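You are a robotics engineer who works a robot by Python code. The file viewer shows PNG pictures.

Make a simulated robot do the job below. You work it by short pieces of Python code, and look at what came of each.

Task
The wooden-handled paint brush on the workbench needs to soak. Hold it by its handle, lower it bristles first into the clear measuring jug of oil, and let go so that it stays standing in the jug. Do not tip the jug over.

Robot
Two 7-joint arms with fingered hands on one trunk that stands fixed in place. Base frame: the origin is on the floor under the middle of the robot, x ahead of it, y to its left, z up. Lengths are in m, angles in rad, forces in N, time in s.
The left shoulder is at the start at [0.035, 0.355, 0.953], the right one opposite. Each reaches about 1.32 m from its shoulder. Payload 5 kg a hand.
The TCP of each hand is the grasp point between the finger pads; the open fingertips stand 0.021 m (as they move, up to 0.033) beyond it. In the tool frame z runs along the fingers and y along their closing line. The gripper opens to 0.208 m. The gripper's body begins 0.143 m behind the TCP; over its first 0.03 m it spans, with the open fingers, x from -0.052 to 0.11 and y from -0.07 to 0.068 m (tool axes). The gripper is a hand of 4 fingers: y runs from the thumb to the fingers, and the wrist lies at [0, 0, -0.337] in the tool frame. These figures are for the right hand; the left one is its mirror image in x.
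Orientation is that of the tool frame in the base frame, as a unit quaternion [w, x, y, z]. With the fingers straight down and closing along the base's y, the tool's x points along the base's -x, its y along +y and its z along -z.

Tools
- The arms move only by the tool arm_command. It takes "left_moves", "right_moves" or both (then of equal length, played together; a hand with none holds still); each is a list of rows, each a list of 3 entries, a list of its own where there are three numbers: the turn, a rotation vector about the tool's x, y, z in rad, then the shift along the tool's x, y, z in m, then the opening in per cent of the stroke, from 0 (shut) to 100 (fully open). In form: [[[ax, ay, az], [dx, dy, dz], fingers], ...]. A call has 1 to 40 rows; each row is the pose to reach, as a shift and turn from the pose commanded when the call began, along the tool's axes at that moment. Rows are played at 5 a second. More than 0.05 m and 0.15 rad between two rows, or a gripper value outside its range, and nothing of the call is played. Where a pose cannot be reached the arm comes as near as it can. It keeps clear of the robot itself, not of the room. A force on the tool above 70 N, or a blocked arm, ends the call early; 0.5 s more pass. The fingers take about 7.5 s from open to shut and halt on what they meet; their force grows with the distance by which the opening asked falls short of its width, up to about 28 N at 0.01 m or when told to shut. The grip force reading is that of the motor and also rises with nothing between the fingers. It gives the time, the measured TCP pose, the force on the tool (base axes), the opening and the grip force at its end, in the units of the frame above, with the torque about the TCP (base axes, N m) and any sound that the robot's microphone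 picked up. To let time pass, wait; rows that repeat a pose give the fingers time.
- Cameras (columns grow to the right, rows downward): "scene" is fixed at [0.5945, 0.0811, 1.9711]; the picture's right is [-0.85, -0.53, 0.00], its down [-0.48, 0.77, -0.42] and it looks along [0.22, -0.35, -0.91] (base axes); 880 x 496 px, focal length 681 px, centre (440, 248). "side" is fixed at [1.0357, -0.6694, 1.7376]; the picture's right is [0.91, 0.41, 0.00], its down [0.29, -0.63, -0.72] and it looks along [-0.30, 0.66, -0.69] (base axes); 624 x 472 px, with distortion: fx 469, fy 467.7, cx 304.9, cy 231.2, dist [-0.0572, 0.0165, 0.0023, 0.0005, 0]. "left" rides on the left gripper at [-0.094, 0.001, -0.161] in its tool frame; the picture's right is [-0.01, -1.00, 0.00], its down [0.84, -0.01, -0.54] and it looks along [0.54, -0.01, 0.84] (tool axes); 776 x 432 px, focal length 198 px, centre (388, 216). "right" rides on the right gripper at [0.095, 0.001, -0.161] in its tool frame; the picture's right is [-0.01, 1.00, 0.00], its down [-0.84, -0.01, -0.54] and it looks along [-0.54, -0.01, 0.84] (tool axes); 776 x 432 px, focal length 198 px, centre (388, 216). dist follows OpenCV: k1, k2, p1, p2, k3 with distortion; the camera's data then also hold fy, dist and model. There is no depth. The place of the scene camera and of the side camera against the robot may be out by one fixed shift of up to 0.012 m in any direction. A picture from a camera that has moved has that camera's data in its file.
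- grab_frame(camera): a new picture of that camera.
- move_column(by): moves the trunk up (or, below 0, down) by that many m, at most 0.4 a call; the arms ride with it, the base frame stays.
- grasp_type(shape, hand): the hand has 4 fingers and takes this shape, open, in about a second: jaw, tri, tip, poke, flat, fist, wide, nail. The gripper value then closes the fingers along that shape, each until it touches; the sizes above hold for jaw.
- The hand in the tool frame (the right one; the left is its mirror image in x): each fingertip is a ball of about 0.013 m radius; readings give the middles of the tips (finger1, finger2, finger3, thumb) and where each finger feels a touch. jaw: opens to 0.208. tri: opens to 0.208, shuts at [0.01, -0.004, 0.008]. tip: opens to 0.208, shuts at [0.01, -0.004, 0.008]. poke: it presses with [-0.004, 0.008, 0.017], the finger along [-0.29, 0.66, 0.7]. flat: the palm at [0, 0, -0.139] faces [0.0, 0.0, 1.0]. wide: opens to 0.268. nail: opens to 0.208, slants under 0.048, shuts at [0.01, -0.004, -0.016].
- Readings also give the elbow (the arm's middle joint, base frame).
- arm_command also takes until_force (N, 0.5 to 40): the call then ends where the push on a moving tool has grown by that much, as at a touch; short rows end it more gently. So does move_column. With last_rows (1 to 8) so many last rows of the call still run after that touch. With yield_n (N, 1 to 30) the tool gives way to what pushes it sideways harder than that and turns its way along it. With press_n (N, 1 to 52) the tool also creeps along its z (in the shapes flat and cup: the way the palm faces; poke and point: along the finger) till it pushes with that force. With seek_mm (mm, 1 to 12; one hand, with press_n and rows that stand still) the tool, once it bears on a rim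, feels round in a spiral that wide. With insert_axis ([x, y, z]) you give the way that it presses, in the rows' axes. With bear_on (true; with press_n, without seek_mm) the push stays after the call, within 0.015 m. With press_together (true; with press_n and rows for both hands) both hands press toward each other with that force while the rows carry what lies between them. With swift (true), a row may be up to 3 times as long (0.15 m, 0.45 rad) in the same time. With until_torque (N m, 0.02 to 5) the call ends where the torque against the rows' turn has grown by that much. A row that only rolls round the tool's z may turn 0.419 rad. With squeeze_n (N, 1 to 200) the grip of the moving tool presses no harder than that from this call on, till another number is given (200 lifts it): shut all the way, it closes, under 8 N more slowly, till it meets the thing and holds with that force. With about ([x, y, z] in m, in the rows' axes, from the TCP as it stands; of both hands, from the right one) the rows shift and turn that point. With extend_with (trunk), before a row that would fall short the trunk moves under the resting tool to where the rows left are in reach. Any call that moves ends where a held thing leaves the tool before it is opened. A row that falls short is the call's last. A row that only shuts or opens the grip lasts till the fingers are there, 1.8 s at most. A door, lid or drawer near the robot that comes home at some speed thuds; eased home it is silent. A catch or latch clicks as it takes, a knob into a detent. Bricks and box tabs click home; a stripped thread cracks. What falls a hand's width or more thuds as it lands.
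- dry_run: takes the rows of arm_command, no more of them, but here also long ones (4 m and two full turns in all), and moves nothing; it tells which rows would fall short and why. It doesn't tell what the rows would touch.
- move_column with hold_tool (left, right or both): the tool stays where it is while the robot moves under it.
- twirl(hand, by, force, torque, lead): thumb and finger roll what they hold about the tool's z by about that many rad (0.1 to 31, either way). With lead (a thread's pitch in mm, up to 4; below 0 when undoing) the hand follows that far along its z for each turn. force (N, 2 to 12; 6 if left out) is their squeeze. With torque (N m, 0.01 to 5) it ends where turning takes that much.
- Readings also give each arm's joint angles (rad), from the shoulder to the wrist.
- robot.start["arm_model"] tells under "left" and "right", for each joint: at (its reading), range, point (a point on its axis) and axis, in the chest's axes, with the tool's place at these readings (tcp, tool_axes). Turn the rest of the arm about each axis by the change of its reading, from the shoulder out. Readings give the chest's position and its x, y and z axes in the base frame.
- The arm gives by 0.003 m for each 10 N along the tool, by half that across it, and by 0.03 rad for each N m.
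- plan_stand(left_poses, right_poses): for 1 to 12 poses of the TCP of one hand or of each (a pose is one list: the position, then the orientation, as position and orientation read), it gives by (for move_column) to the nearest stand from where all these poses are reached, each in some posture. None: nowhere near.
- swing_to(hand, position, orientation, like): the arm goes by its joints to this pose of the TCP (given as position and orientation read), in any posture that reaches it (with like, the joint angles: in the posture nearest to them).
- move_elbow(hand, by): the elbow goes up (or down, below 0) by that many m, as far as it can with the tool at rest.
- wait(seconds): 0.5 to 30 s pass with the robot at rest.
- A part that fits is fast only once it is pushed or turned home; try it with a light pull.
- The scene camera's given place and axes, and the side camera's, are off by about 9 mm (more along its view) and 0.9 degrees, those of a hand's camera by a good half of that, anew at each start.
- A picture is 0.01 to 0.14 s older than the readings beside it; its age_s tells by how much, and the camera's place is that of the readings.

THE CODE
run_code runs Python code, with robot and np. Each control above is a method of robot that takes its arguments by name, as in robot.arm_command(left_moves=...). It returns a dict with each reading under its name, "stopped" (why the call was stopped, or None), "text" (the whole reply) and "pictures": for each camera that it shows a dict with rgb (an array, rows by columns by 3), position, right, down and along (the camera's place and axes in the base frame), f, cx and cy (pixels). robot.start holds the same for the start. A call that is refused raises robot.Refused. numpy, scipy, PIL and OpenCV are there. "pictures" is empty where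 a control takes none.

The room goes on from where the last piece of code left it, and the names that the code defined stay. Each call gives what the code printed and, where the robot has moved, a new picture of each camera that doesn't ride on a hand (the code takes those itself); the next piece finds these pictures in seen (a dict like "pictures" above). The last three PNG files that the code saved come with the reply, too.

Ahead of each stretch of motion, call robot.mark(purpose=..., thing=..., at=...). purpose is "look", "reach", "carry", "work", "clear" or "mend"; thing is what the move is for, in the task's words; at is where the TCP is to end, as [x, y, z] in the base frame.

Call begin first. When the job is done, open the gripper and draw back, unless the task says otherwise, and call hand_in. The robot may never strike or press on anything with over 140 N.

Request:
begin()

```text
The code runs in /workdir/runs/start0.
time: 0.0
left_position: [0.641, 0.2137, 1.3088]
left_orientation: [0.002, 0.051, 0.999, -0.001]
left_force: [0.1, -0.1, -0.4]
left_torque: [0.0, -0.04, -0.01]
left_opening: 0.2077
left_grip_force: 0.1
left_shape: jaw
left_fingertips: [[-0.029, 0.1172, 0.0086], [0.0294, 0.1169, 0.0076], [0.028, -0.1171, 0.0081], [-0.0284, -0.1165, 0.0083]]
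left_joint angles: [2.81, 0.059, -2.56, 0.806, -0.286, 2.011, -1.267]
left_elbow: [0.2566, 0.3639, 1.4127]
right_position: [0.4862, -0.2978, 1.282]
right_orientation: [-0.001, 0.051, 0.999, 0.002]
right_force: [0.2, 0.7, 0.2]
right_torque: [0.0, -0.03, 0.03]
right_opening: 0.2078
right_grip_force: 0.1
right_shape: jaw
right_fingertips: [[0.029, 0.116, 0.0095], [-0.0288, 0.1162, 0.009], [-0.0291, -0.116, 0.0087], [0.0293, -0.1172, 0.0086]]
right_joint angles: [2.918, 0.51, -2.105, 1.368, 2.588, -2.011, -0.684]
right_elbow: [0.181, -0.5768, 1.3912]
trunk travel left (down, up): [-0.332, 0.289]
chest position: [0.0146, 0.0001, 0.9534]
chest axes: [[0.9983, 0.0, -0.0586], [0.0, 1.0, 0.0], [0.0586, 0.0, 0.9983]]
at 0 s; pictures: scene, side
```

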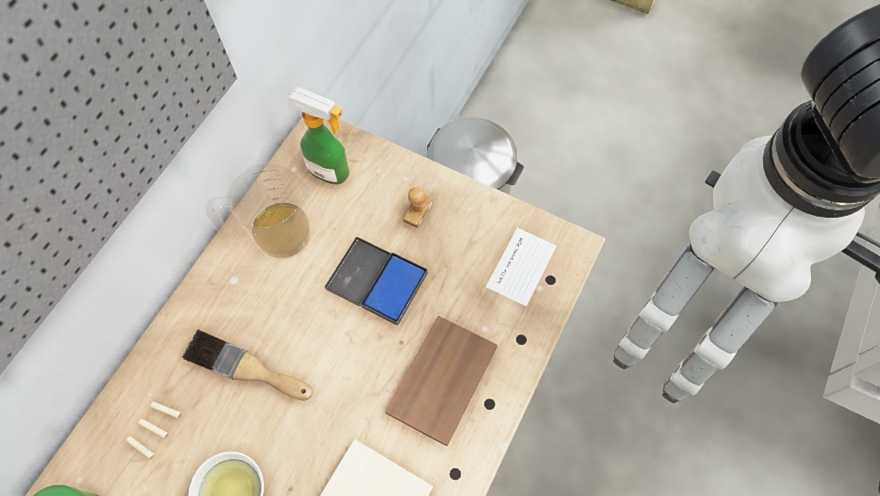

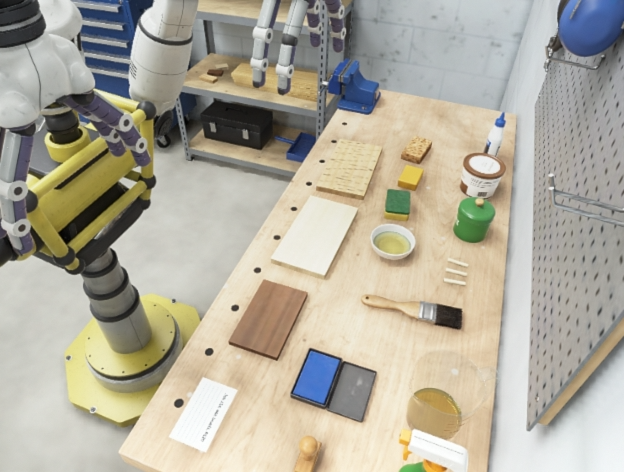

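```python
from PIL import Image
import cv2
print(robot.start.keys())
P=robot.start['pictures']
for k,v in P.items():
    print(k,{a:(b if a!='rgb' else b.shape) for a,b in v.items()})
print(robot.start['arm_model'])
def crop(rgb,box,s,name):
    im=Image.fromarray(rgb).crop(box); im=im.resize((im.width*s,im.height*s),Image.BICUBIC); im.save(name)
crop(P['scene']['rgb'],(160,130,360,430),4,'a.png')
crop(P['side']['rgb'],(340,270,520,472),5,'b.png')
```

```text
dict_keys(['stopped', 'text', 'time', 'left_position', 'left_orientation', 'left_force', 'left_torque', 'left_opening', 'left_grip_force', 'left_shape', 'left_fingertips', 'left_joint angles', 'left_elbow', 'right_position', 'right_orientation', 'right_force', 'right_torque', 'right_opening', 'right_grip_force', 'right_shape', 'right_fingertips', 'right_joint angles', 'right_elbow', 'trunk travel left (down, up)', 'chest position', 'chest axes', 'pictures', 'arm_model'])
scene {'position': array([0.5945, 0.0811, 1.9711]), 'right': array([-0.8482, -0.5296,  0.    ]), 'down': array([-0.4814,  0.771 , -0.417 ]), 'along': array([ 0.2208, -0.3537, -0.9089]), 'f': 681.4, 'cx': 440.0, 'cy': 248.0, 'age_s': 0.045, 'rgb': (496, 880, 3)}
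right {'position': array([ 0.3929, -0.2876,  1.4421]), 'right': array([1.165e-01, 9.932e-01, 3.000e-04]), 'down': array([ 0.8373, -0.0983,  0.5377]), 'along': array([ 0.5341, -0.0623, -0.8431]), 'f': 198.1, 'cx': 388.0, 'cy': 216.0, 'age_s': 0.038, 'rgb': (432, 776, 3)}
left {'position': array([0.7328, 0.204 , 1.4706]), 'right': array([-0.0859, -0.9963,  0.0021]), 'down': array([-0.8434,  0.0738,  0.5322]), 'along': array([-0.5304,  0.044 , -0.8466]), 'f': 198.1, 'cx': 388.0, 'cy': 216.0, 'age_s': 0.03, 'rgb': (432, 776, 3)}
side {'position': array([ 1.0357, -0.6694,  1.7376]), 'right': array([0.9108, 0.4129, 0.    ]), 'down': array([ 0.2865, -0.632 , -0.7201]), 'along': array([-0.2973,  0.6558, -0.6939]), 'f': 469.0, 'cx': 304.9, 'cy': 231.2, 'fy': 467.7, 'dist': array([-0.0572,  0.0165,  0.0023,  0.0005,  0.    ]), 'model': 'radial', 'age_s': 0.055, 'rgb': (472, 624, 3)}
{'left': {'at': [2.80911, 0.05882, -2.56005, 0.80599, -0.28693, 2.00992, -1.26781], 'range': [[-1.15192, 2.96706], [-0.40143, 2.56563], [-2.56563, 2.56563], [0.03491, 2.51327], [-2.86234, 2.86234], [-2.00713, 2.00713], [-3.00197, 3.00197]], 'point': [[0.02, 0.2686, 0.0], [0.02, 0.3553, 0.0], [0.0698, 0.3643, 0.1443], [0.2158, 0.3649, 0.4719], [0.3248, 0.3272, 0.5755], [0.5817, 0.2137, 0.7286], [0.5853, 0.2135, 0.6737]], 'axis': [[0.0, -1.0, 0.0], [-0.9452, 0.0, 0.3264], [-0.3258, -0.0588, -0.9436], [0.5032, 0.8341, -0.2258], [-0.8031, 0.3549, -0.4787], [0.3923, 0.9195, 0.0236], [-0.0645, 0.002, 0.9979]], 'slides': [False, False, False, False, False, False, False], 'tcp': [0.6035, 0.213, 0.3921], 'tool_axes': [[-0.9928, 0.1008, -0.0644], [0.1008, 0.9949, 0.0046], [0.0645, -0.002, -0.9979]]}, 'right': {'at': [2.91889, 0.50964, -2.10487, 1.36747, 2.58815, -2.0101, -0.68469], 'range': [[-1.15192, 2.96706],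 [-0.40143, 2.56563], [-2.56563, 2.56563], [0.03491, 2.51327], [-2.86234, 2.86234], [-2.00713, 2.00713], [-3.00197, 3.00197]], 'point': [[0.02, -0.2686, 0.0], [0.02, -0.3553, 0.0], [0.0495, -0.4299, 0.1302], [0.1402, -0.576, 0.4449], [0.2356, -0.5034, 0.5433], [0.4326, -0.2995, 0.6914], [0.4358, -0.2994, 0.6365]], 'axis': [[0.0, -1.0, 0.0], [0.9753, 0.0, -0.221], [0.1929, -0.4878, 0.8514], [-0.7846, 0.4444, 0.4324], [0.616, 0.6374, 0.4628], [0.7043, -0.7089, 0.0389], [0.0574, 0.0022, -0.9983]], 'slides': [False, False, False, False, False, False, False], 'tcp': [0.452, -0.2988, 0.3548], 'tool_axes': [[-0.993, 0.1031, -0.0569], [0.1028, 0.9947, 0.0081], [0.0574, 0.0022, -0.9983]]}}
at 0 s; pictures: a.png, b.png
```

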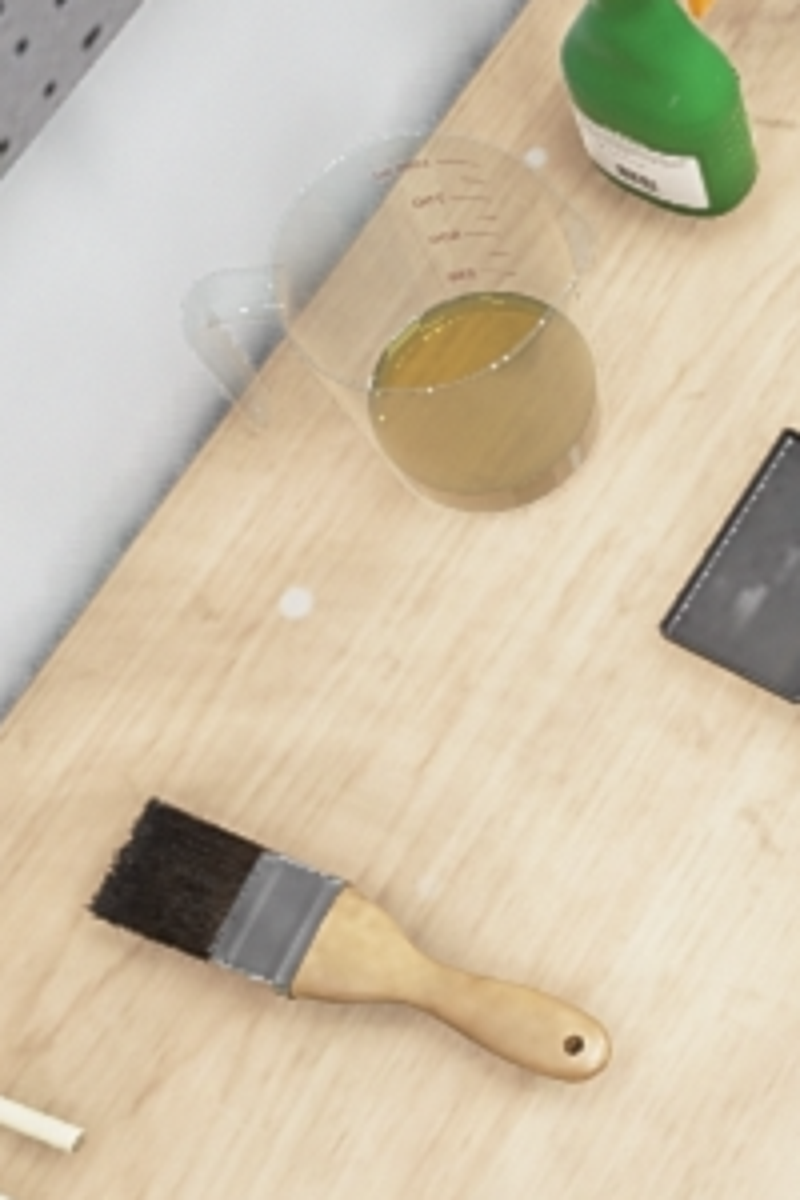

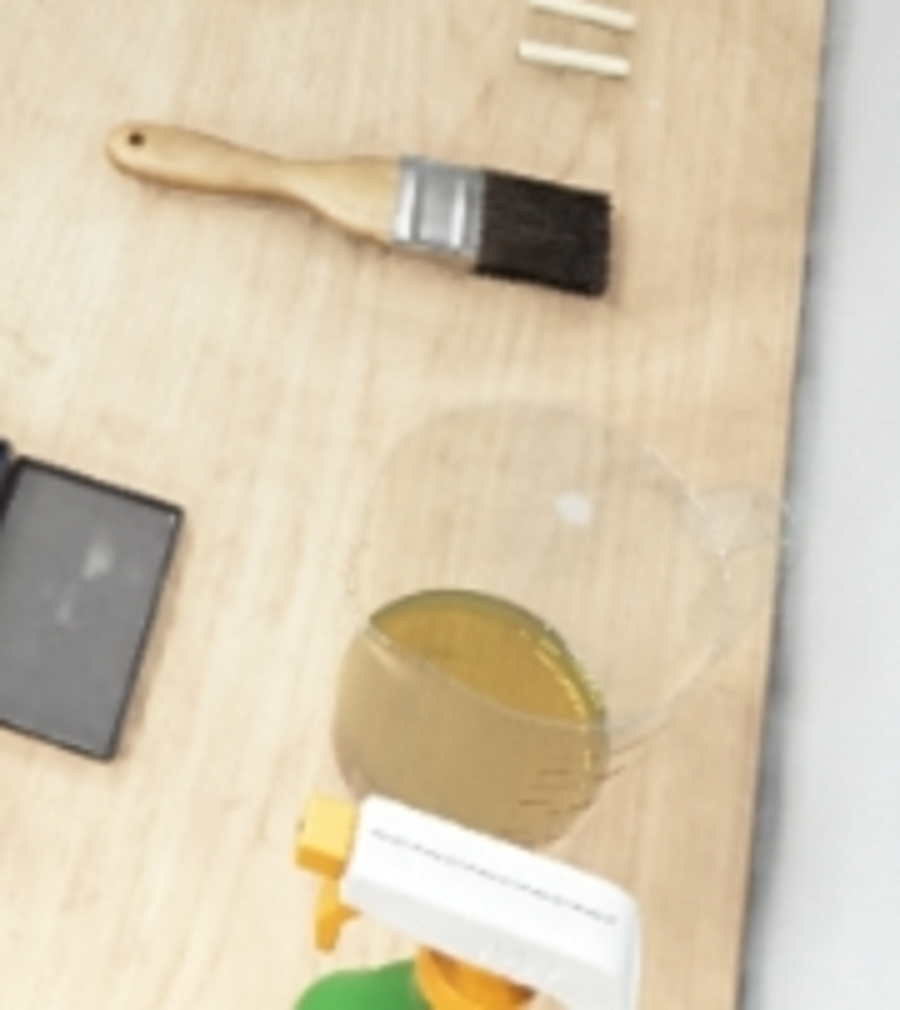

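```python
def ray(c,u,v):
    if 'dist' in c:
        K=np.array([[c['f'],0,c['cx']],[0,c['fy'],c['cy']],[0,0,1]])
        x,y=cv2.undistortPoints(np.array([[[u,v]]],float),K,np.array(c['dist']))[0,0]
    else: x,y=(u-c['cx'])/c['f'],(v-c['cy'])/c['f']
    d=np.array(c['along'])+x*np.array(c['right'])+y*np.array(c['down'])
    return np.array(c['position']),d/np.linalg.norm(d)
def proj(c,p):
    q=np.atleast_2d(np.array(p,float))-c['position']
    X=np.stack([q@c['right'],q@c['down'],q@c['along']],1)
    if 'dist' in c:
        K=np.array([[c['f'],0,c['cx']],[0,c['fy'],c['cy']],[0,0,1]])
        return cv2.projectPoints(X,np.zeros(3),np.zeros(3),K,np.array(c['dist']))[0][:,0]
    return np.stack([c['cx']+c['f']*X[:,0]/X[:,2],c['cy']+c['f']*X[:,1]/X[:,2]],1)
def tri(*rs):
    A=np.zeros((3,3));b=np.zeros(3)
    for o,d in rs:
        M=np.eye(3)-np.outer(d,d);A+=M;b+=M@o
    p=np.linalg.solve(A,b)
    return p,[round(float(np.linalg.norm(np.cross(p-o,d))),4) for o,d in rs]
def onz(c,u,v,z):
    o,d=ray(c,u,v);return o+d*(z-o[2])/d[2]
np.set_printoptions(precision=4,suppress=True)
S,D=P['scene'],P['side']
sa=lambda x,y:(160+x/4,130+y/4)
sb=lambda x,y:(340+x/5,270+y/5)
pairs={'hole':(sa(573,1045),sb(136,139)),'spot':(sa(296,602),sb(572,508)),
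'br1':(sa(153,798),sb(606,292)),'br2':(sa(90,908),sb(611,195)),
'fer1':(sa(347,882),sb(392,242)),'fer2':(sa(291,993),sb(402,157)),
'dog1':((550.5,280),(179,403.5)),'dog2':((521,340),(209,352)),'dog3':((489.5,404),(235,308)),'dog4':((455,474),(257.5,270)),
'corner':((605,239),(119,452))}
for k,(a,b) in pairs.items(): print(k,*tri(ray(S,*a),ray(D,*b)))
crop(P['right']['rgb'],(0,0,776,432),2,'a.png');crop(P['left']['rgb'],(0,0,776,432),2,'b.png');crop(P['side']['rgb'],(0,0,624,472),2,'c.png')
```

```text
hole [ 0.8993 -0.0135  0.9014] [0.0068, 0.0068]
spot [ 1.1191 -0.1051  0.8835] [0.0073, 0.0073]
br1 [ 1.1093 -0.0038  0.8945] [0.0063, 0.0063]
br2 [1.1001 0.0459 0.8974] [0.0053, 0.0053]
fer1 [ 1.0183 -0.0181  0.8971] [0.0063, 0.0063]
fer2 [1.0098 0.0297 0.8959] [0.0055, 0.0055]
dog1 [ 0.6582 -0.3933  0.8917] [0.0086, 0.0086]
dog2 [ 0.6489 -0.2738  0.8909] [0.0087, 0.0087]
dog3 [ 0.6405 -0.1551  0.8918] [0.008, 0.008]
dog4 [ 0.632  -0.0358  0.8923] [0.0074, 0.0074]
corner [ 0.6139 -0.5136  0.8909] [0.0087, 0.0087]
at 0 s; pictures: a.png, b.png, c.png
```

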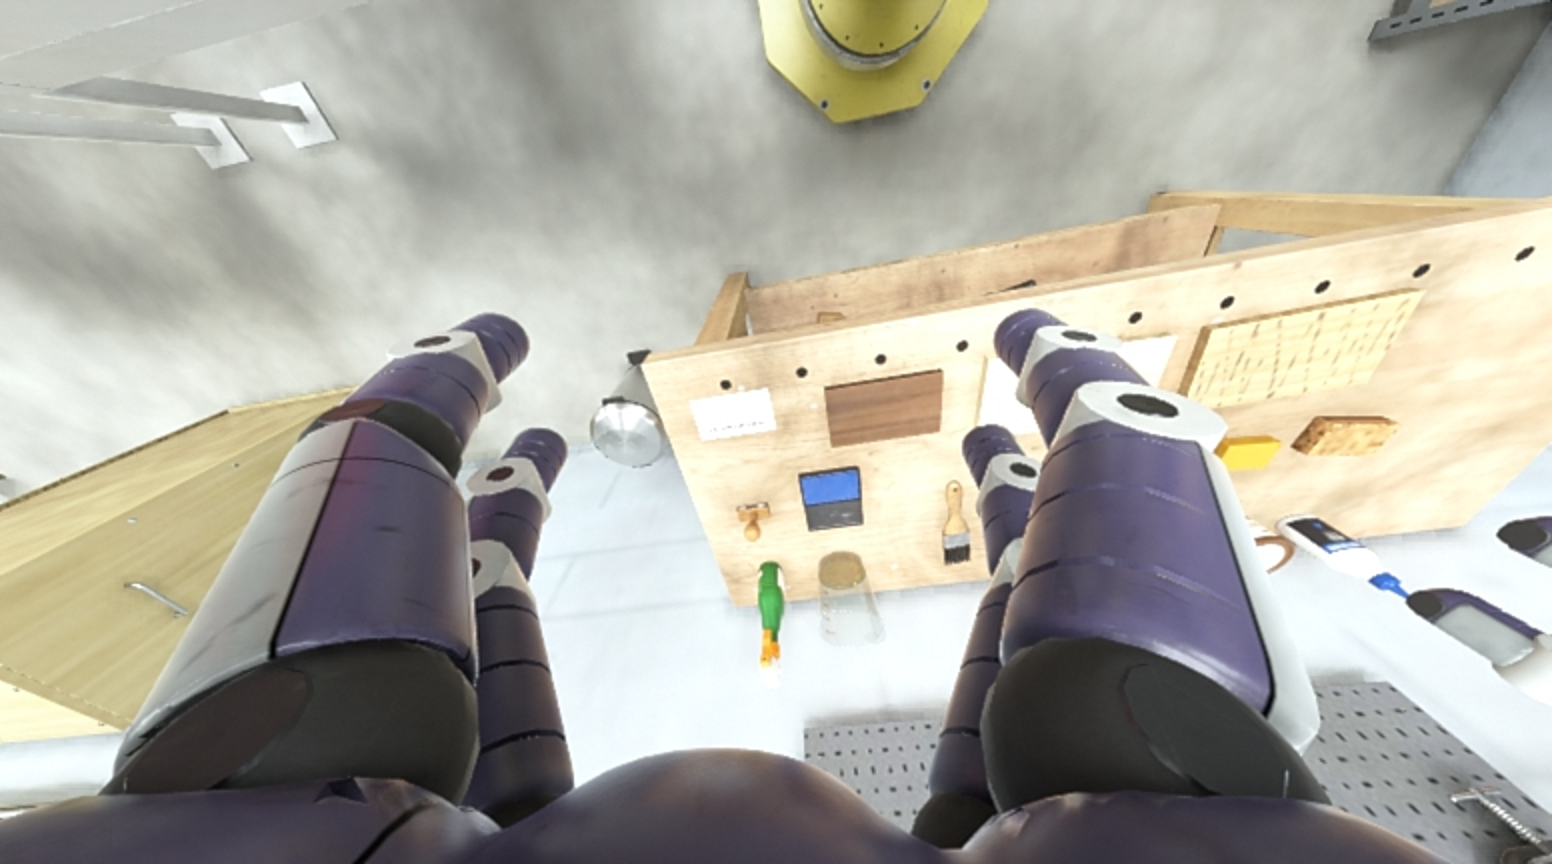

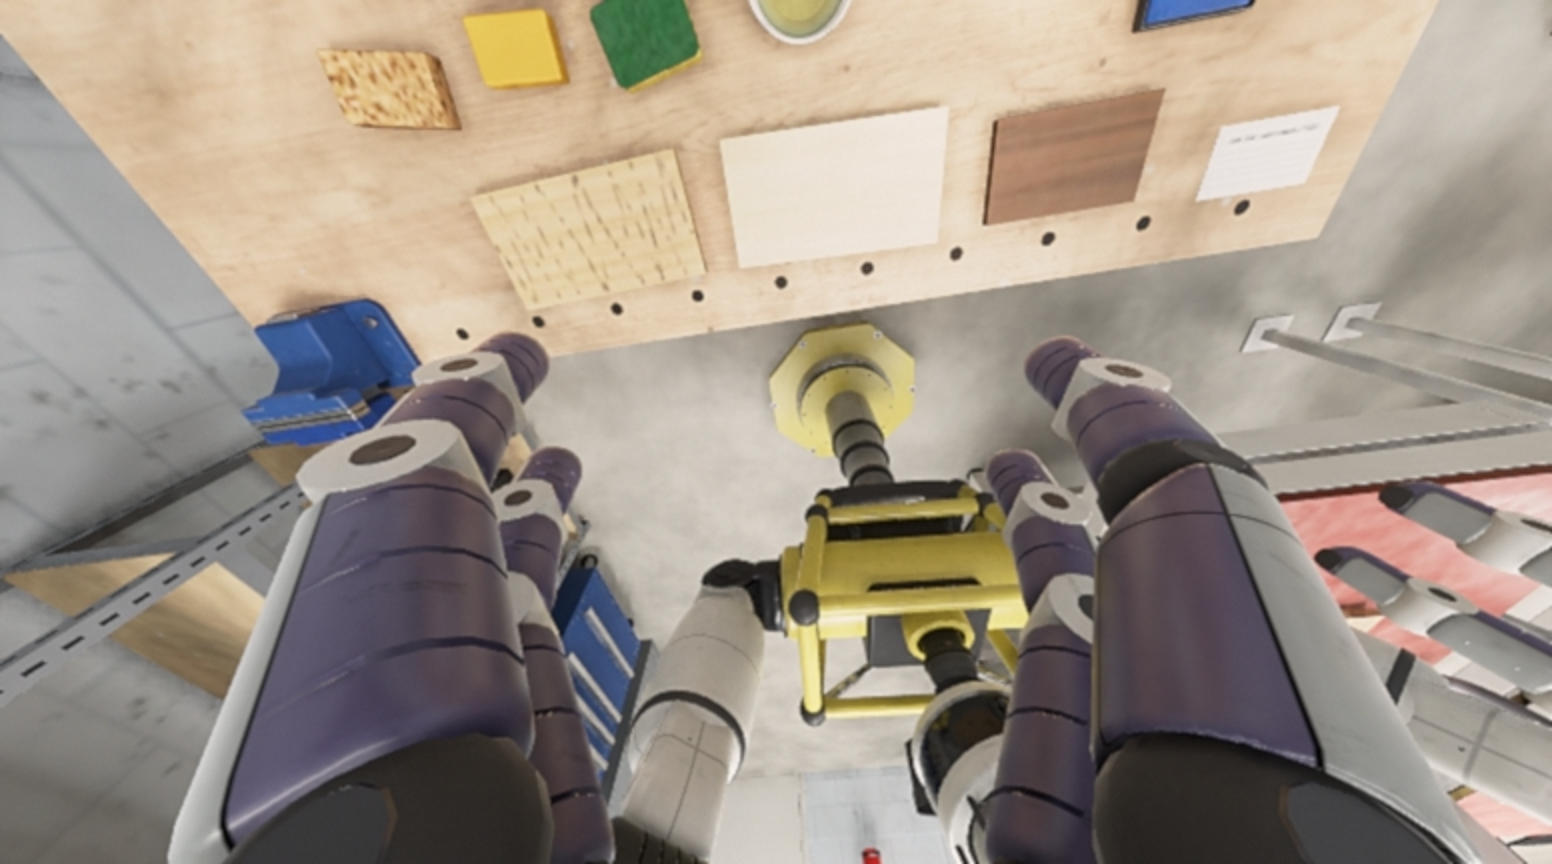

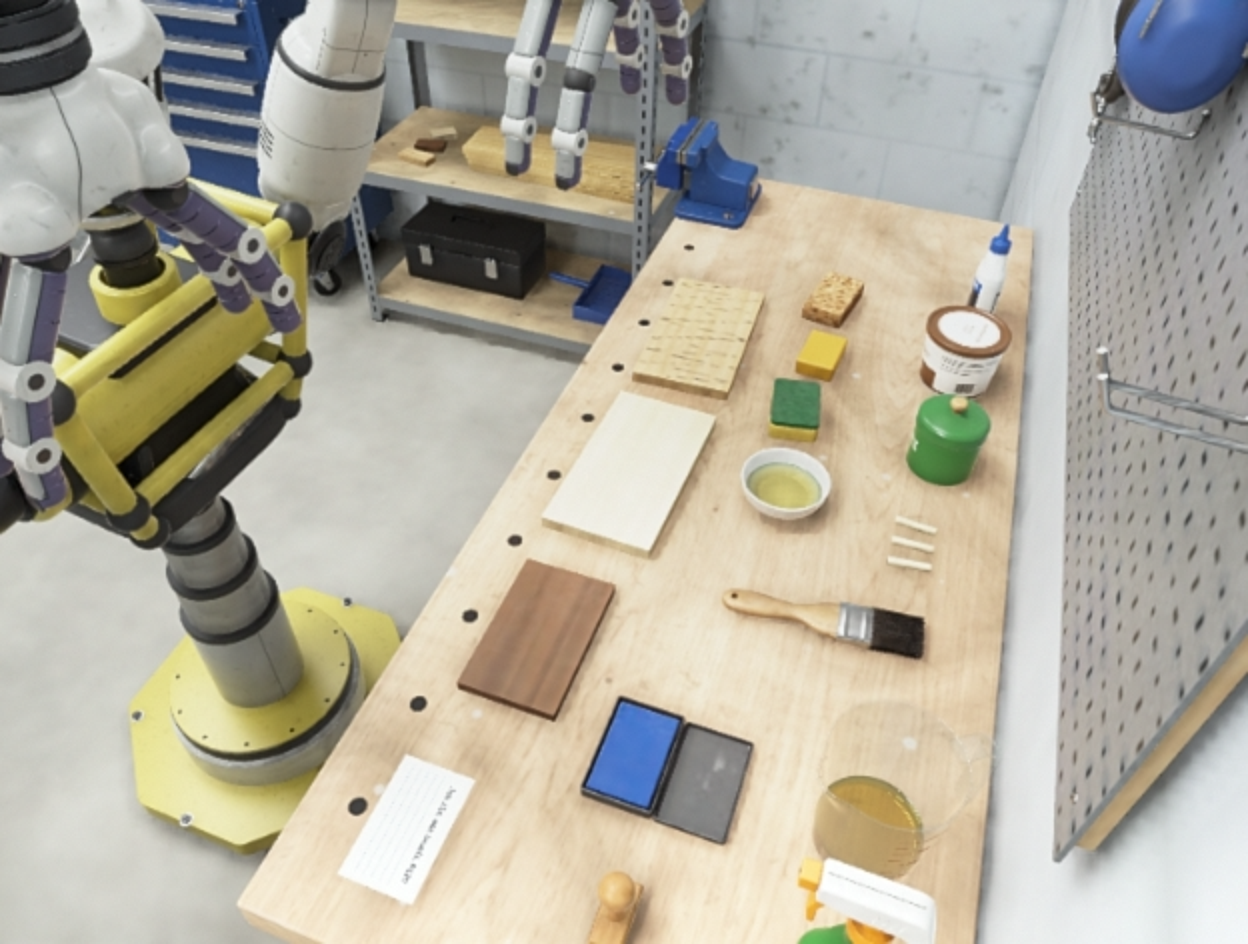

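```python
def avg(cam,n=6):
    fs=[robot.grab_frame(camera=cam)['pictures'][cam] for _ in range(n)]
    c=dict(fs[-1]); c['rgb']=np.mean([f['rgb'].astype(float) for f in fs],0).round().astype(np.uint8); return c
C0={k:avg(k) for k in ['scene','side','left','right']}
def gridcrop(rgb,box,s,name,step=10,con=None):
    from PIL import ImageDraw
    a=rgb[box[1]:box[3],box[0]:box[2]].astype(float)
    if con: a=np.clip((a-con[0])/(con[1]-con[0])*255,0,255)
    im=Image.fromarray(a.astype(np.uint8)); im=im.resize((im.width*s,im.height*s),Image.BICUBIC)
    im.save(name); return im
gridcrop(C0['scene']['rgb'],(195,150,325,270),8,'a.png',con=(110,240))
gridcrop(C0['side']['rgb'],(390,335,510,455),8,'b.png',con=(110,240))
gridcrop(C0['right']['rgb'],(360,220,510,335),8,'c.png',con=(120,255))
print(robot.grab_frame(camera='scene').get('time'))
```

```text
None
at 0 s; pictures: a.png, b.png, c.png
```

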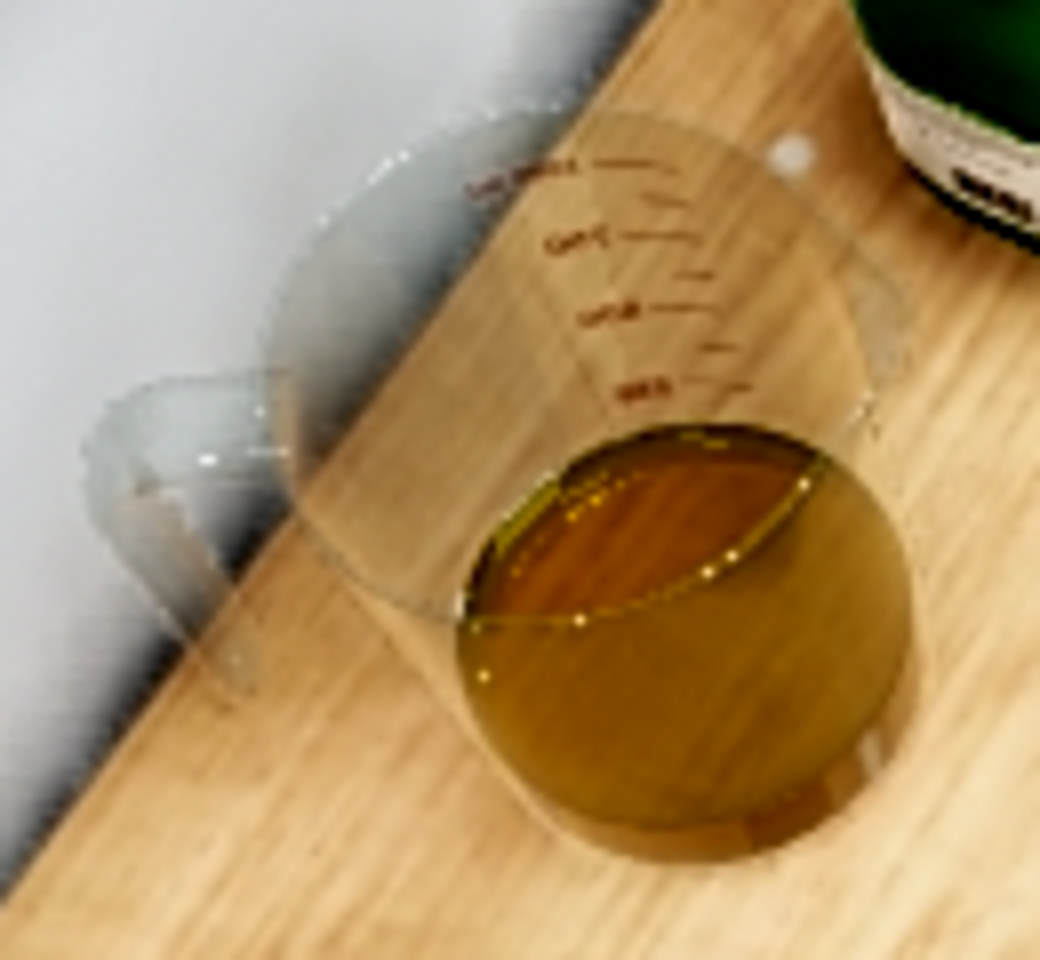

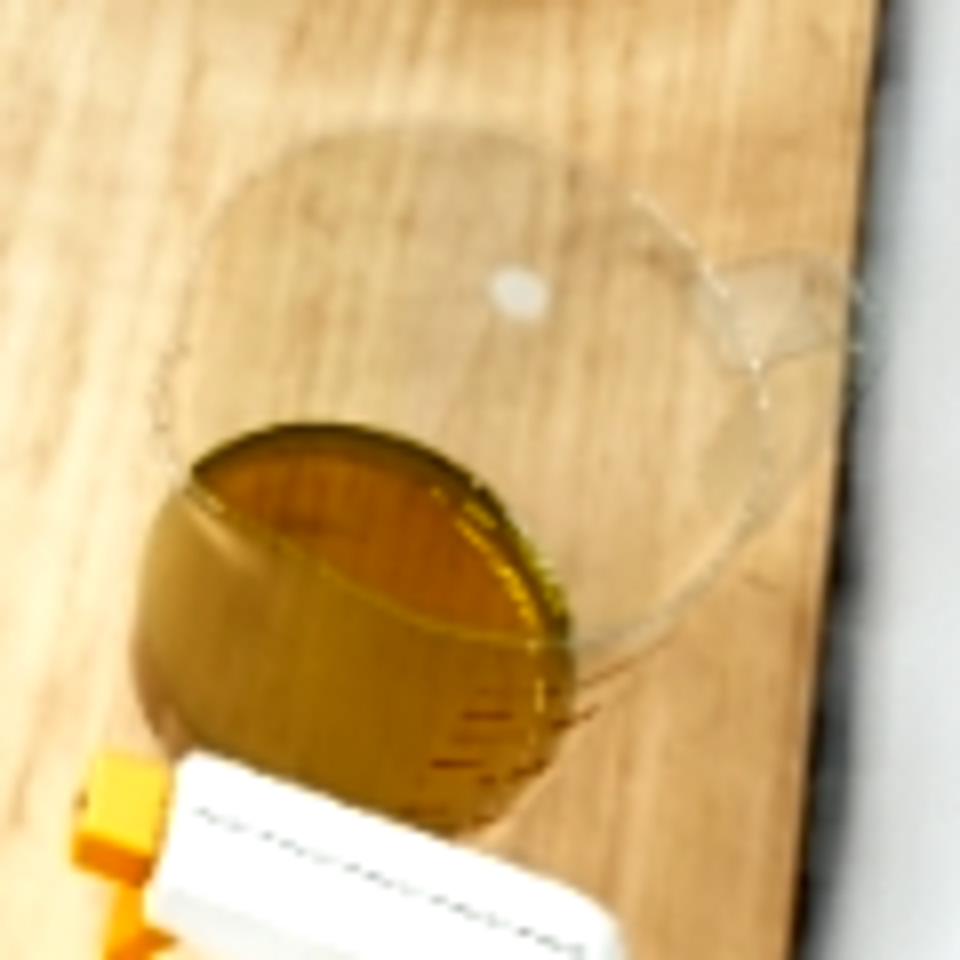

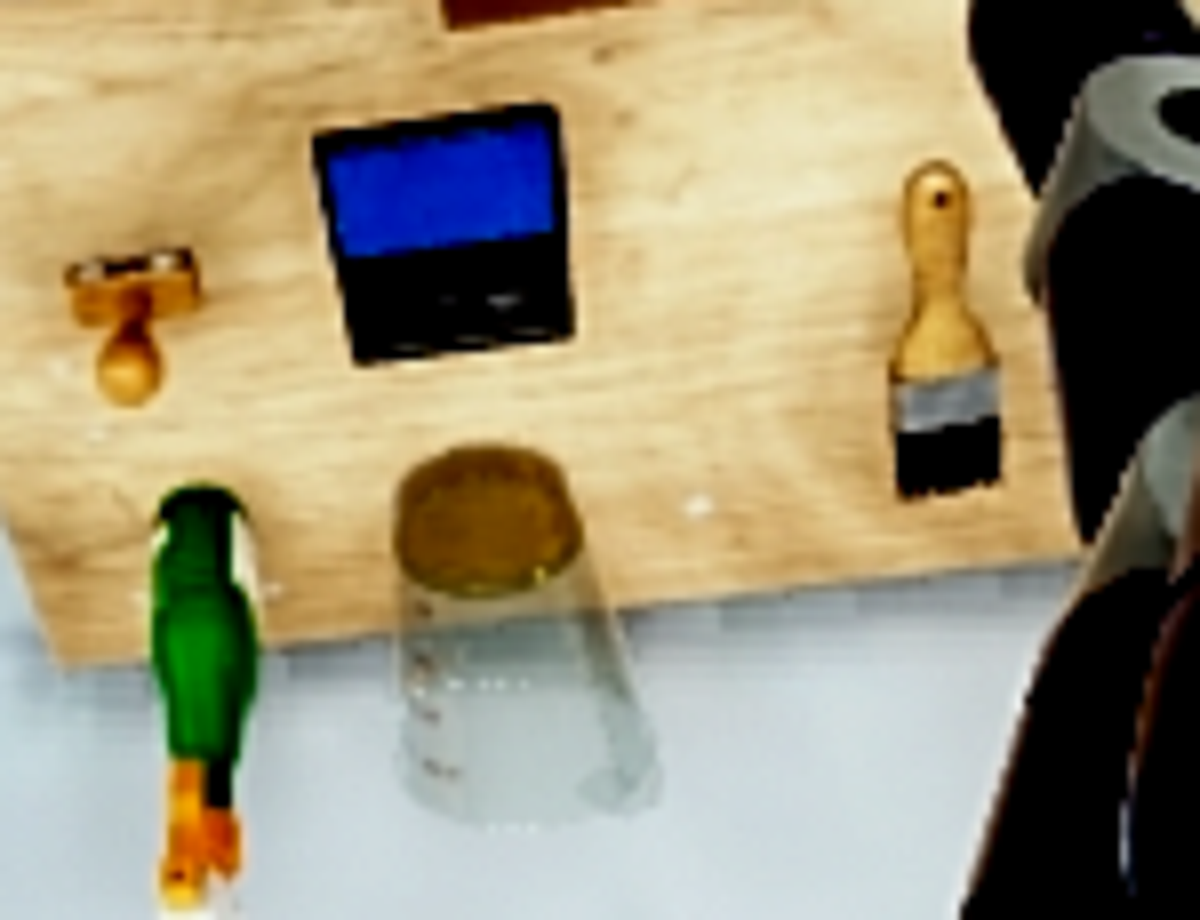

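```python
from scipy.spatial.transform import Rotation as Rot, Slerp
from scipy.optimize import least_squares
def q2R(q): return Rot.from_quat([q[1],q[2],q[3],q[0]]).as_matrix()
def R2q(R):
    q=Rot.from_matrix(R).as_quat(); return [float(q[3]),float(q[0]),float(q[1]),float(q[2])]
def blob(c,u,v,r=7,dark=True):
    g=c['rgb'].astype(float).mean(2) if dark else c['rgb'][...,2].astype(float)
    for _ in range(3):
        x0,y0=int(round(u))-r,int(round(v))-r
        w=g[y0:y0+2*r,x0:x0+2*r]; bg=np.median(np.r_[w[0],w[-1],w[:,0],w[:,-1]])
        d=(bg-w) if dark else (w-bg); d=np.clip(d-0.45*d.max(),0,0.3*d.max())
        yy,xx=np.mgrid[y0:y0+2*r,x0:x0+2*r]; u,v=(d*(xx+.5)).sum()/d.sum(),(d*(yy+.5)).sum()/d.sum()
    return (u,v)
obs=[] # view,name,uv
dogs={'scene':[(550.5,280),(521,340),(489.5,404),(455,474)],
'side':[(179,403.5),(209,352),(235,308),(257.5,270),(277,237.5),(294,209),(309,183.5),(322,161.5),(333.5,141.5),(344.5,123.5)],
'right':[(363,192),(401,186),(440,179.5),(481,173),None,(567.5,158.5),(614,151),(661,143.5),(711,135),(762.5,126.5)],
'left':[(621,103.5),(571.5,111.5),(524,119.5),(478,127),(433.5,134),(390.5,141),(349,148),(308.5,154.5),(269.5,161),(231,167)]}
for k,L in dogs.items():
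    for i,p in enumerate(L):
        if p: 
            b=blob(C0[k],*p,r=8 if k=='scene' else (7 if k=='side' and i<3 else 5 if k=='side' else 6)); obs.append((k,'dog%d'%i,b))
            if np.hypot(b[0]-p[0],b[1]-p[1])>1: print(k,i,p,b)
obs+= [('scene','spot',blob(C0['scene'],234,280.5,7,False)),('side','spot',blob(C0['side'],454.7,371.7,6,False)),('right','spot',(360+697/8,220+505/8)),
('scene','spot2',(195+792/8,150+155/8)),('right','spot2',(360+270/8,220+590/8)),
('scene','hole',blob(C0['scene'],303.3,391.3,4)),('side','hole',blob(C0['side'],367.2,297.8,3)),('right','hole',(360+941/8,220+199/8)),
('right','knob',(360+129/8,220+371/8))]
ims=[]
for k,box in [('scene',(315,175,455,330)),('side',(280,340,390,472))]:
    gridcrop(C0[k]['rgb'],box,7,k+'.png')
st=robot.start
tips={h:np.array(st[h+'_position'])+np.array(st[h+'_fingertips'])@q2R(st[h+'_orientation']).T for h in ['left','right']}
from PIL import ImageDraw
def overlay(c,box,s,name,pts=(),lines=(),balls=(),con=None):
    im=gridcrop(c['rgb'],box,s,name,con=con); d=ImageDraw.Draw(im)
    T=lambda p:(proj(c,p)-np.array(box[:2]))*s
    for p in pts:
        x,y=T(p)[0]; d.ellipse([x-3,y-3,x+3,y+3],outline='red')
    for L in lines: d.line([tuple(a) for a in T(L)],fill='red')
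    for p,r in balls:
        v=p-c['position'];v/=np.linalg.norm(v);a=np.cross(v,[0,0,1.]);a/=np.linalg.norm(a);b=np.cross(v,a);t=np.linspace(0,2*np.pi,40)[:,None]
        d.line([tuple(x) for x in T(p+r*(a*np.cos(t)+b*np.sin(t)))],fill='red')
    im.save(name); return im
B=[(p,0.013) for h in tips for p in tips[h]]
i1=overlay(C0['scene'],(600,330,710,415),6,'t.png',balls=B); i2=overlay(C0['side'],(240,15,350,100),6,'t.png',balls=B);i3=overlay(C0['side'],(70,100,180,185),6,'t.png',balls=B);i4=overlay(C0['side'],(0,190,110,275),6,'t.png',balls=B)
W=Image.new('RGB',(1320,1020));[W.paste(i,((n%2)*660,(n//2)*510)) for n,i in enumerate([i1,i2,i3,i4])];W.save('t.png')
```

```text
at 0 s; pictures: scene.png, side.png, t.png
```

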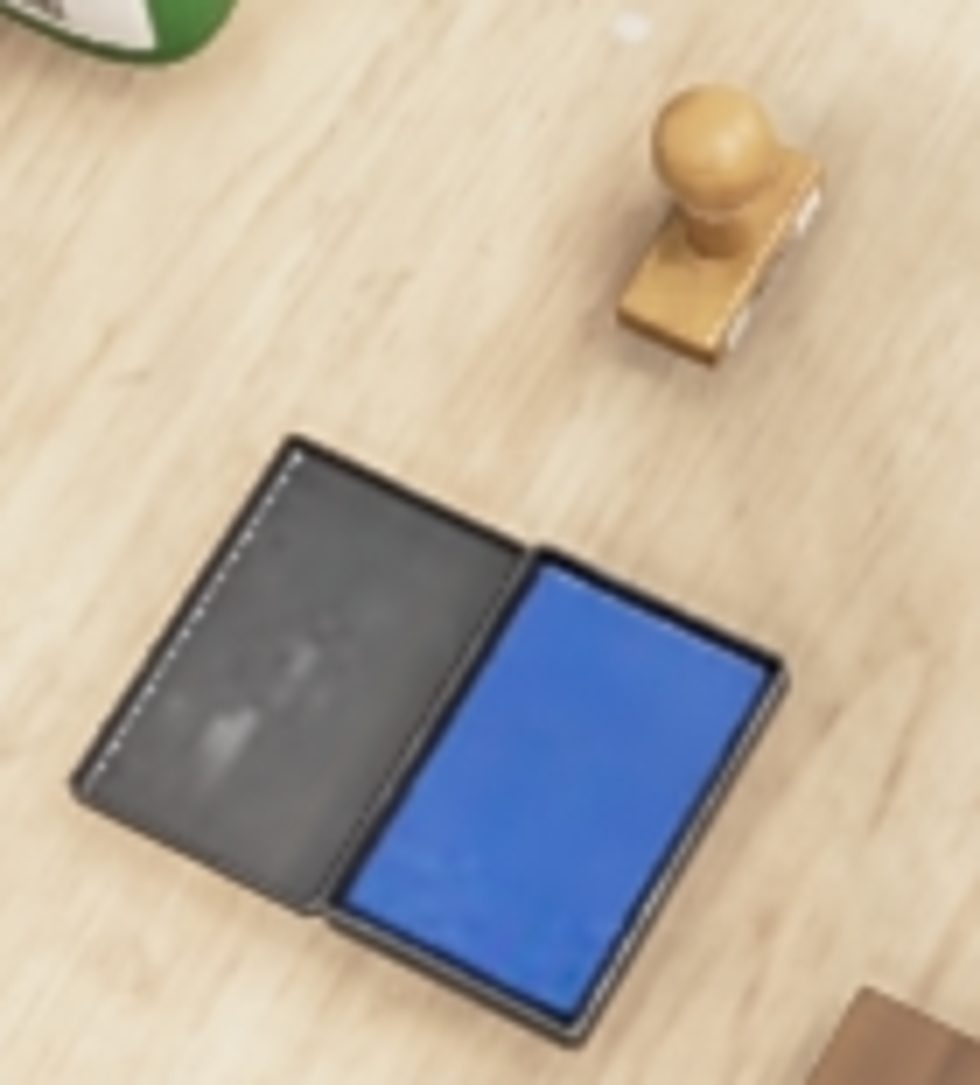

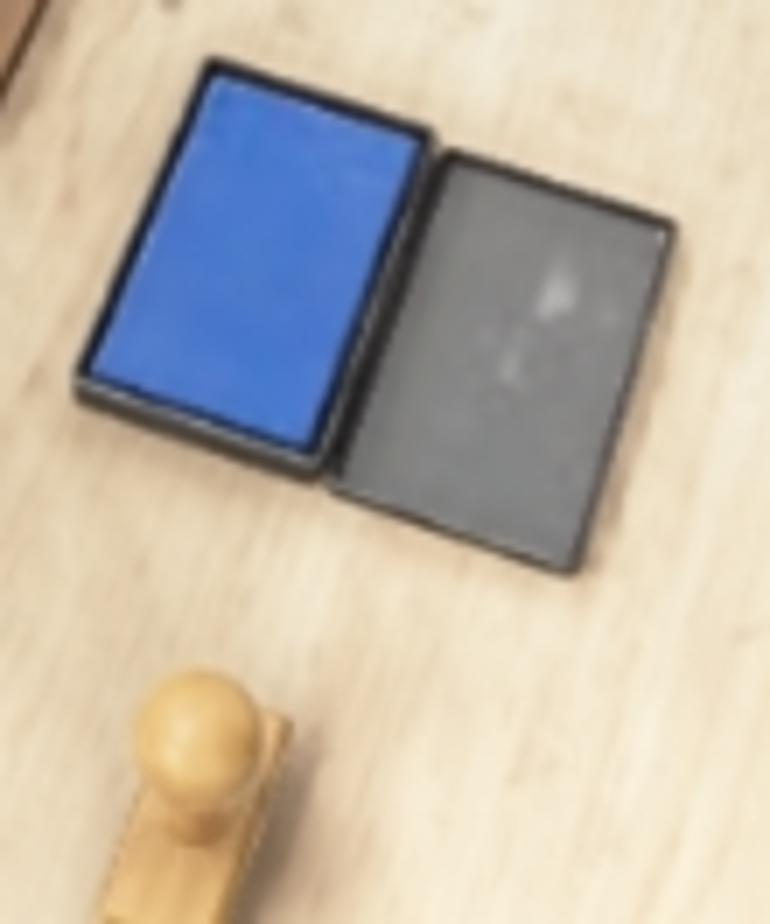

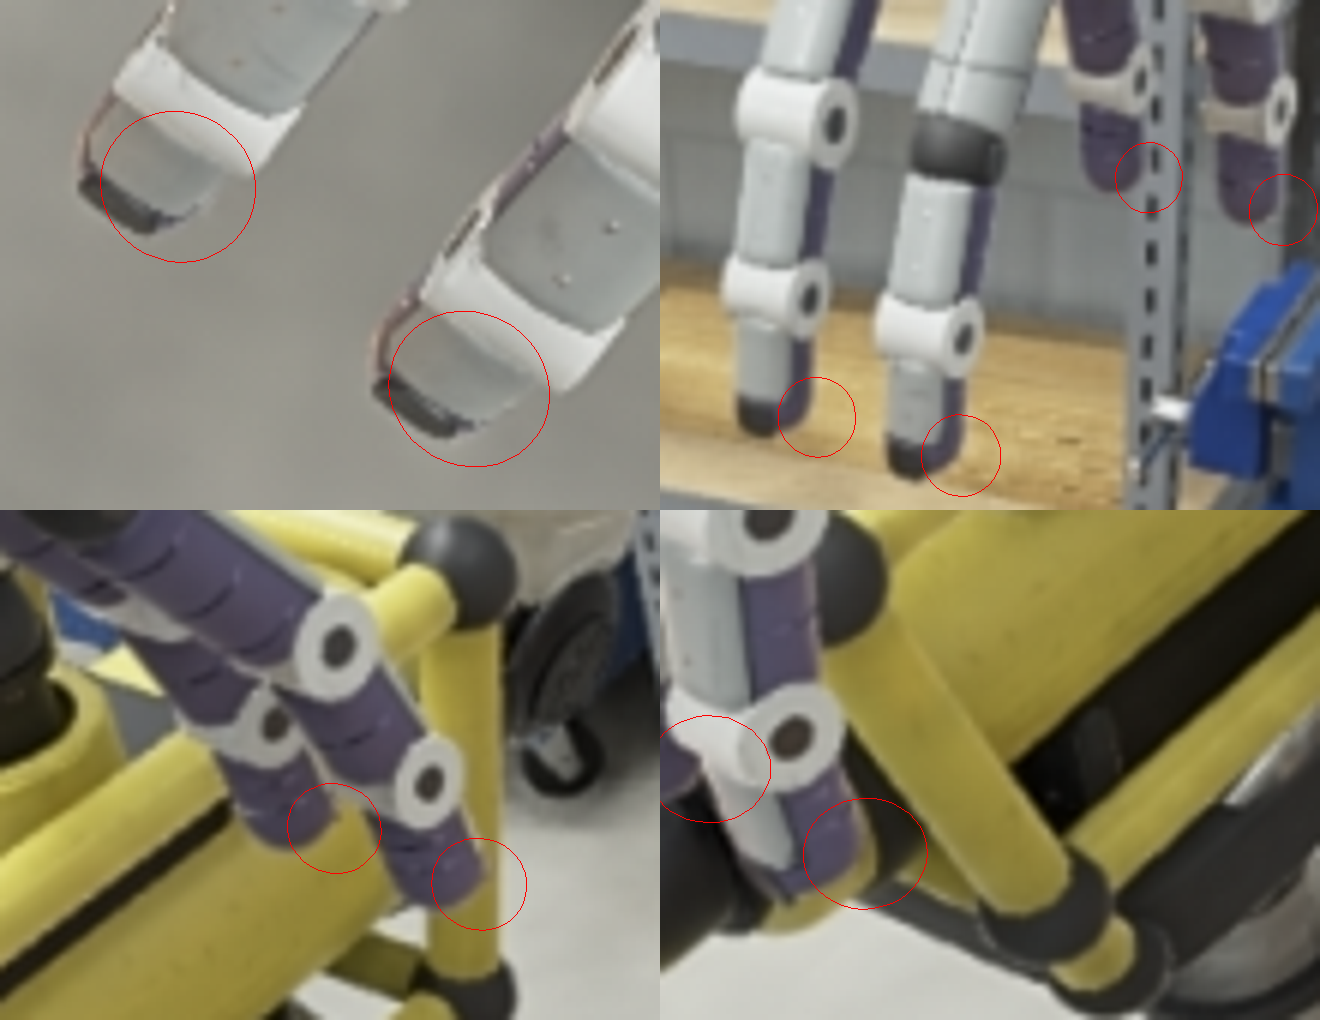

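```python
s7=lambda x,y:(315+x/7,175+y/7); d7=lambda x,y:(280+x/7,340+y/7); r8=lambda x,y:(360+x/8,220+y/8)
obs+=[('scene','knob',s7(714,147)),('side','knob',d7(199,736)),
('scene','i1',s7(548,563)),('side','i1',d7(308,449)),('right','i1',r8(348,259)),
('scene','i2',s7(770,676)),('side','i2',d7(90,371)),('right','i2',r8(327,155)),
('scene','i3',s7(572,1016)),('side','i3',d7(217,73)),('right','i3',r8(543,124)),
('scene','i4',s7(342,900)),('side','i4',d7(421,141)),('right','i4',r8(553,233)),
('scene','i5',s7(226,737)),('side','i5',d7(556,293)),('right','i5',r8(503,300)),
('scene','spot3',s7(630,27)),('right','spot3',r8(62,368))]
known=[]
allt=np.vstack([tips['left'],tips['right']])
for cam,box,off,L,sh in [('scene',(600,330),(0,0),[(150,165),(443,368)],(4,4)),('side',(240,15),(660,0),[(773,398),(925,440),(1110,160),(1248,192)],(7,3)),('side',(70,100),(0,510),[(291,808),(438,866)],(7,3)),('side',(0,190),(660,510),[(808,845)],(7,3))]:
    for x,y in L:
        uv=np.array([box[0]+(x-off[0])/6,box[1]+(y-off[1])/6]); j=np.argmin(np.linalg.norm(proj(C0[cam],allt)-uv-sh,axis=1)); known.append((cam,allt[j],uv))
views={k:(k,C0[k]) for k in C0}
def corr(c,x):
    c=dict(c); A=np.stack([c['right'],c['down'],c['along']],1); U,_,Vt=np.linalg.svd(A);A=U@Vt
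    c['position']=c['position']+A@x[:3]; A=A@Rot.from_rotvec(x[3:6]).as_matrix(); c['right'],c['down'],c['along']=A.T; return c
cams=['scene','side','left','right']
def BA(ztouch=None):
    names=sorted({o[1] for o in obs}); names=[n for n in names if sum(o[1]==n for o in obs)>1]
    p0=[tri(*[ray(views[v][1],*uv) for v,m,uv in obs if m==n])[0] for n in names]
    x0=np.r_[np.zeros(24),0.89,np.ravel(p0)]
    def res(x):
        X={k:x[6*i:6*i+6] for i,k in enumerate(cams)}; V={v:corr(c,X[k]) for v,(k,c) in views.items()}; pt=dict(zip(names,x[25:].reshape(-1,3)))
        r=[(proj(V[v],pt[n])[0]-uv)/0.4 for v,n,uv in obs if n in pt]
        r+=[(proj(V[v],p)[0]-uv)/1.5 for v,p,uv in known]
        for k in cams:
            f=k in('scene','side'); r.append(X[k][:3]/(0.008 if f else 0.003)); r.append(X[k][3:]/(0.010 if f else 0.0055))
        r.append(np.array([(pt[n][2]-x[24])/0.0005 for n in names if n.startswith(('dog','spot'))]))
        return np.concatenate(r)
    s=least_squares(res,x0,loss='soft_l1',x_scale=0.01); x=s.x
    cov=np.linalg.inv(s.jac.T@s.jac)
    print('rms',np.sqrt(np.mean(s.fun**2)),'max',np.abs(s.fun).max(),'ztable',x[24],'+-',np.sqrt(cov[24,24]))
    return {k:x[6*i:6*i+6] for i,k in enumerate(cams)},dict(zip(names,x[25:].reshape(-1,3))),x[24]
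X,PT,ZT=BA()
print(X);print(PT)
C={k:corr(C0[k],X[k]) for k in cams}
for k,(a,b) in pairs.items(): print(k,*tri(ray(C['scene'],*a),ray(C['side'],*b)))
a8=lambda x,y:(195+x/8,150+y/8); b8=lambda x,y:(390+x/8,335+y/8)
def fitc(L,x0,z=None):
    def res(x): return [np.linalg.norm(onz(c,*uv,x[2] if z is None else z)[:2]-x[:2])-x[3] for c,uv in L]
    s=least_squares(res,x0); print(s.x,np.abs(s.fun).max()); return s.x
rimS=[a8(*p) for p in [(262,350),(325,220),(400,157),(520,110),(640,112),(740,148),(805,485),(730,556),(580,620),(470,622),(380,590),(300,510)]]
rimD=[b8(*p) for p in [(200,230),(290,148),(420,120),(540,143),(640,198),(715,280),(763,400),(755,510),(680,600),(560,640),(430,628),(320,575)]]
rimR=[r8(*p) for p in [(455,684),(522,684),(510,827)]]
rim=fitc([(C['scene'],p) for p in rimS]+[(C['side'],p) for p in rimD]+[(C['right'],p) for p in rimR],[1.08,-0.21,1.04,0.055])
oilS=[a8(*p) for p in [(458,640),(500,535),(580,460),(710,422),(820,450),(890,520),(912,610),(870,730),(780,805),(660,830),(550,800),(485,730)]]
oilD=[b8(*p) for p in [(195,465),(320,421),(440,455),(520,520),(570,620),(570,720),(510,805),(140,580)]]
oil=fitc([(C['scene'],p) for p in oilS]+[(C['side'],p) for p in oilD],[1.08,-0.21,0.92,0.045])
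bot=fitc([(C['scene'],a8(*p)) for p in [(620,852),(700,864),(780,848),(860,795),(910,720)]]+[(C['right'],r8(*p)) for p in [(430,458),(485,445),(540,455)]]+[(C['side'],b8(*p)) for p in [(132,650),(150,725)]],[1.08,-0.21,0.89,0.045],z=ZT+0.003)
```

```text
rms 0.4391550153647942 max 1.7551473099143777 ztable 0.883790338374524 +- 0.003180763400918495
{'scene': array([ 0.0038, -0.0007, -0.0008, -0.0011,  0.0027,  0.0149]), 'side': array([0.0022, 0.0063, 0.0039, 0.0021, 0.0093, 0.0019]), 'left': array([-0.002 , -0.005 ,  0.0024,  0.0062, -0.001 ,  0.006 ]), 'right': array([ 0.0022,  0.0036,  0.0012, -0.0026,  0.0065, -0.0003])}
{'dog0': array([ 0.6579, -0.391 ,  0.8838]), 'dog1': array([ 0.6506, -0.2717,  0.8838]), 'dog2': array([ 0.6434, -0.152 ,  0.8838]), 'dog3': array([ 0.636 , -0.0328,  0.8838]), 'dog4': array([0.6287, 0.0868, 0.8838]), 'dog5': array([0.6211, 0.2067, 0.8838]), 'dog6': array([0.6137, 0.3265, 0.8838]), 'dog7': array([0.6063, 0.4464, 0.8838]), 'dog8': array([0.5989, 0.566 , 0.8838]), 'dog9': array([0.5915, 0.6861, 0.8837]), 'hole': array([ 0.905 , -0.0148,  0.8977]), 'i1': array([ 0.911 , -0.2858,  0.8975]), 'i2': array([ 0.8485, -0.2888,  0.8966]), 'i3': array([ 0.8428, -0.1906,  0.897 ]), 'i4': array([ 0.9055, -0.1869,  0.8973]), 'i5': array([ 0.956 , -0.2101,  0.8869]), 'knob': array([ 0.9221, -0.3847,  0.9455]), 'spot': array([ 1.1237, -0.1098,  0.8837]), 'spot2': array([ 1.1675, -0.343 ,  0.8838]), 'spot3': array([ 0.98  , -0.4315,  0.8838])}
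hole [ 0.9051 -0.0148  0.8978] [0.0004, 0.0004]
spot [ 1.1233 -0.11    0.8837] [0.0009, 0.0009]
br1 [ 1.1149 -0.0086  0.8942] [0.0004, 0.0004]
br2 [1.1064 0.0412 0.8968] [0.0004, 0.0004]
fer1 [ 1.024  -0.0215  0.8954] [0.0001, 0.0001]
fer2 [1.0161 0.0266 0.894 ] [0.0005, 0.0005]
dog1 [ 0.6583 -0.3914  0.8837] [0.0001, 0.0001]
dog2 [ 0.6505 -0.2715  0.8834] [0.0006, 0.0006]
dog3 [ 0.6435 -0.1524  0.8847] [0.0004, 0.0004]
dog4 [ 0.6364 -0.0326  0.8854] [0.0003, 0.0003]
corner [ 0.612  -0.5116  0.8812] [0.0002, 0.0002]
[ 1.1035 -0.2259  1.0272  0.0589] 0.005888101070359225
[ 1.1033 -0.2254  0.9091  0.0492] 0.0007921145061790466
[ 1.1043 -0.2255  0.89    0.0476] 0.0019728399172787223
at 0 s; pictures: none, as the robot has not moved
```

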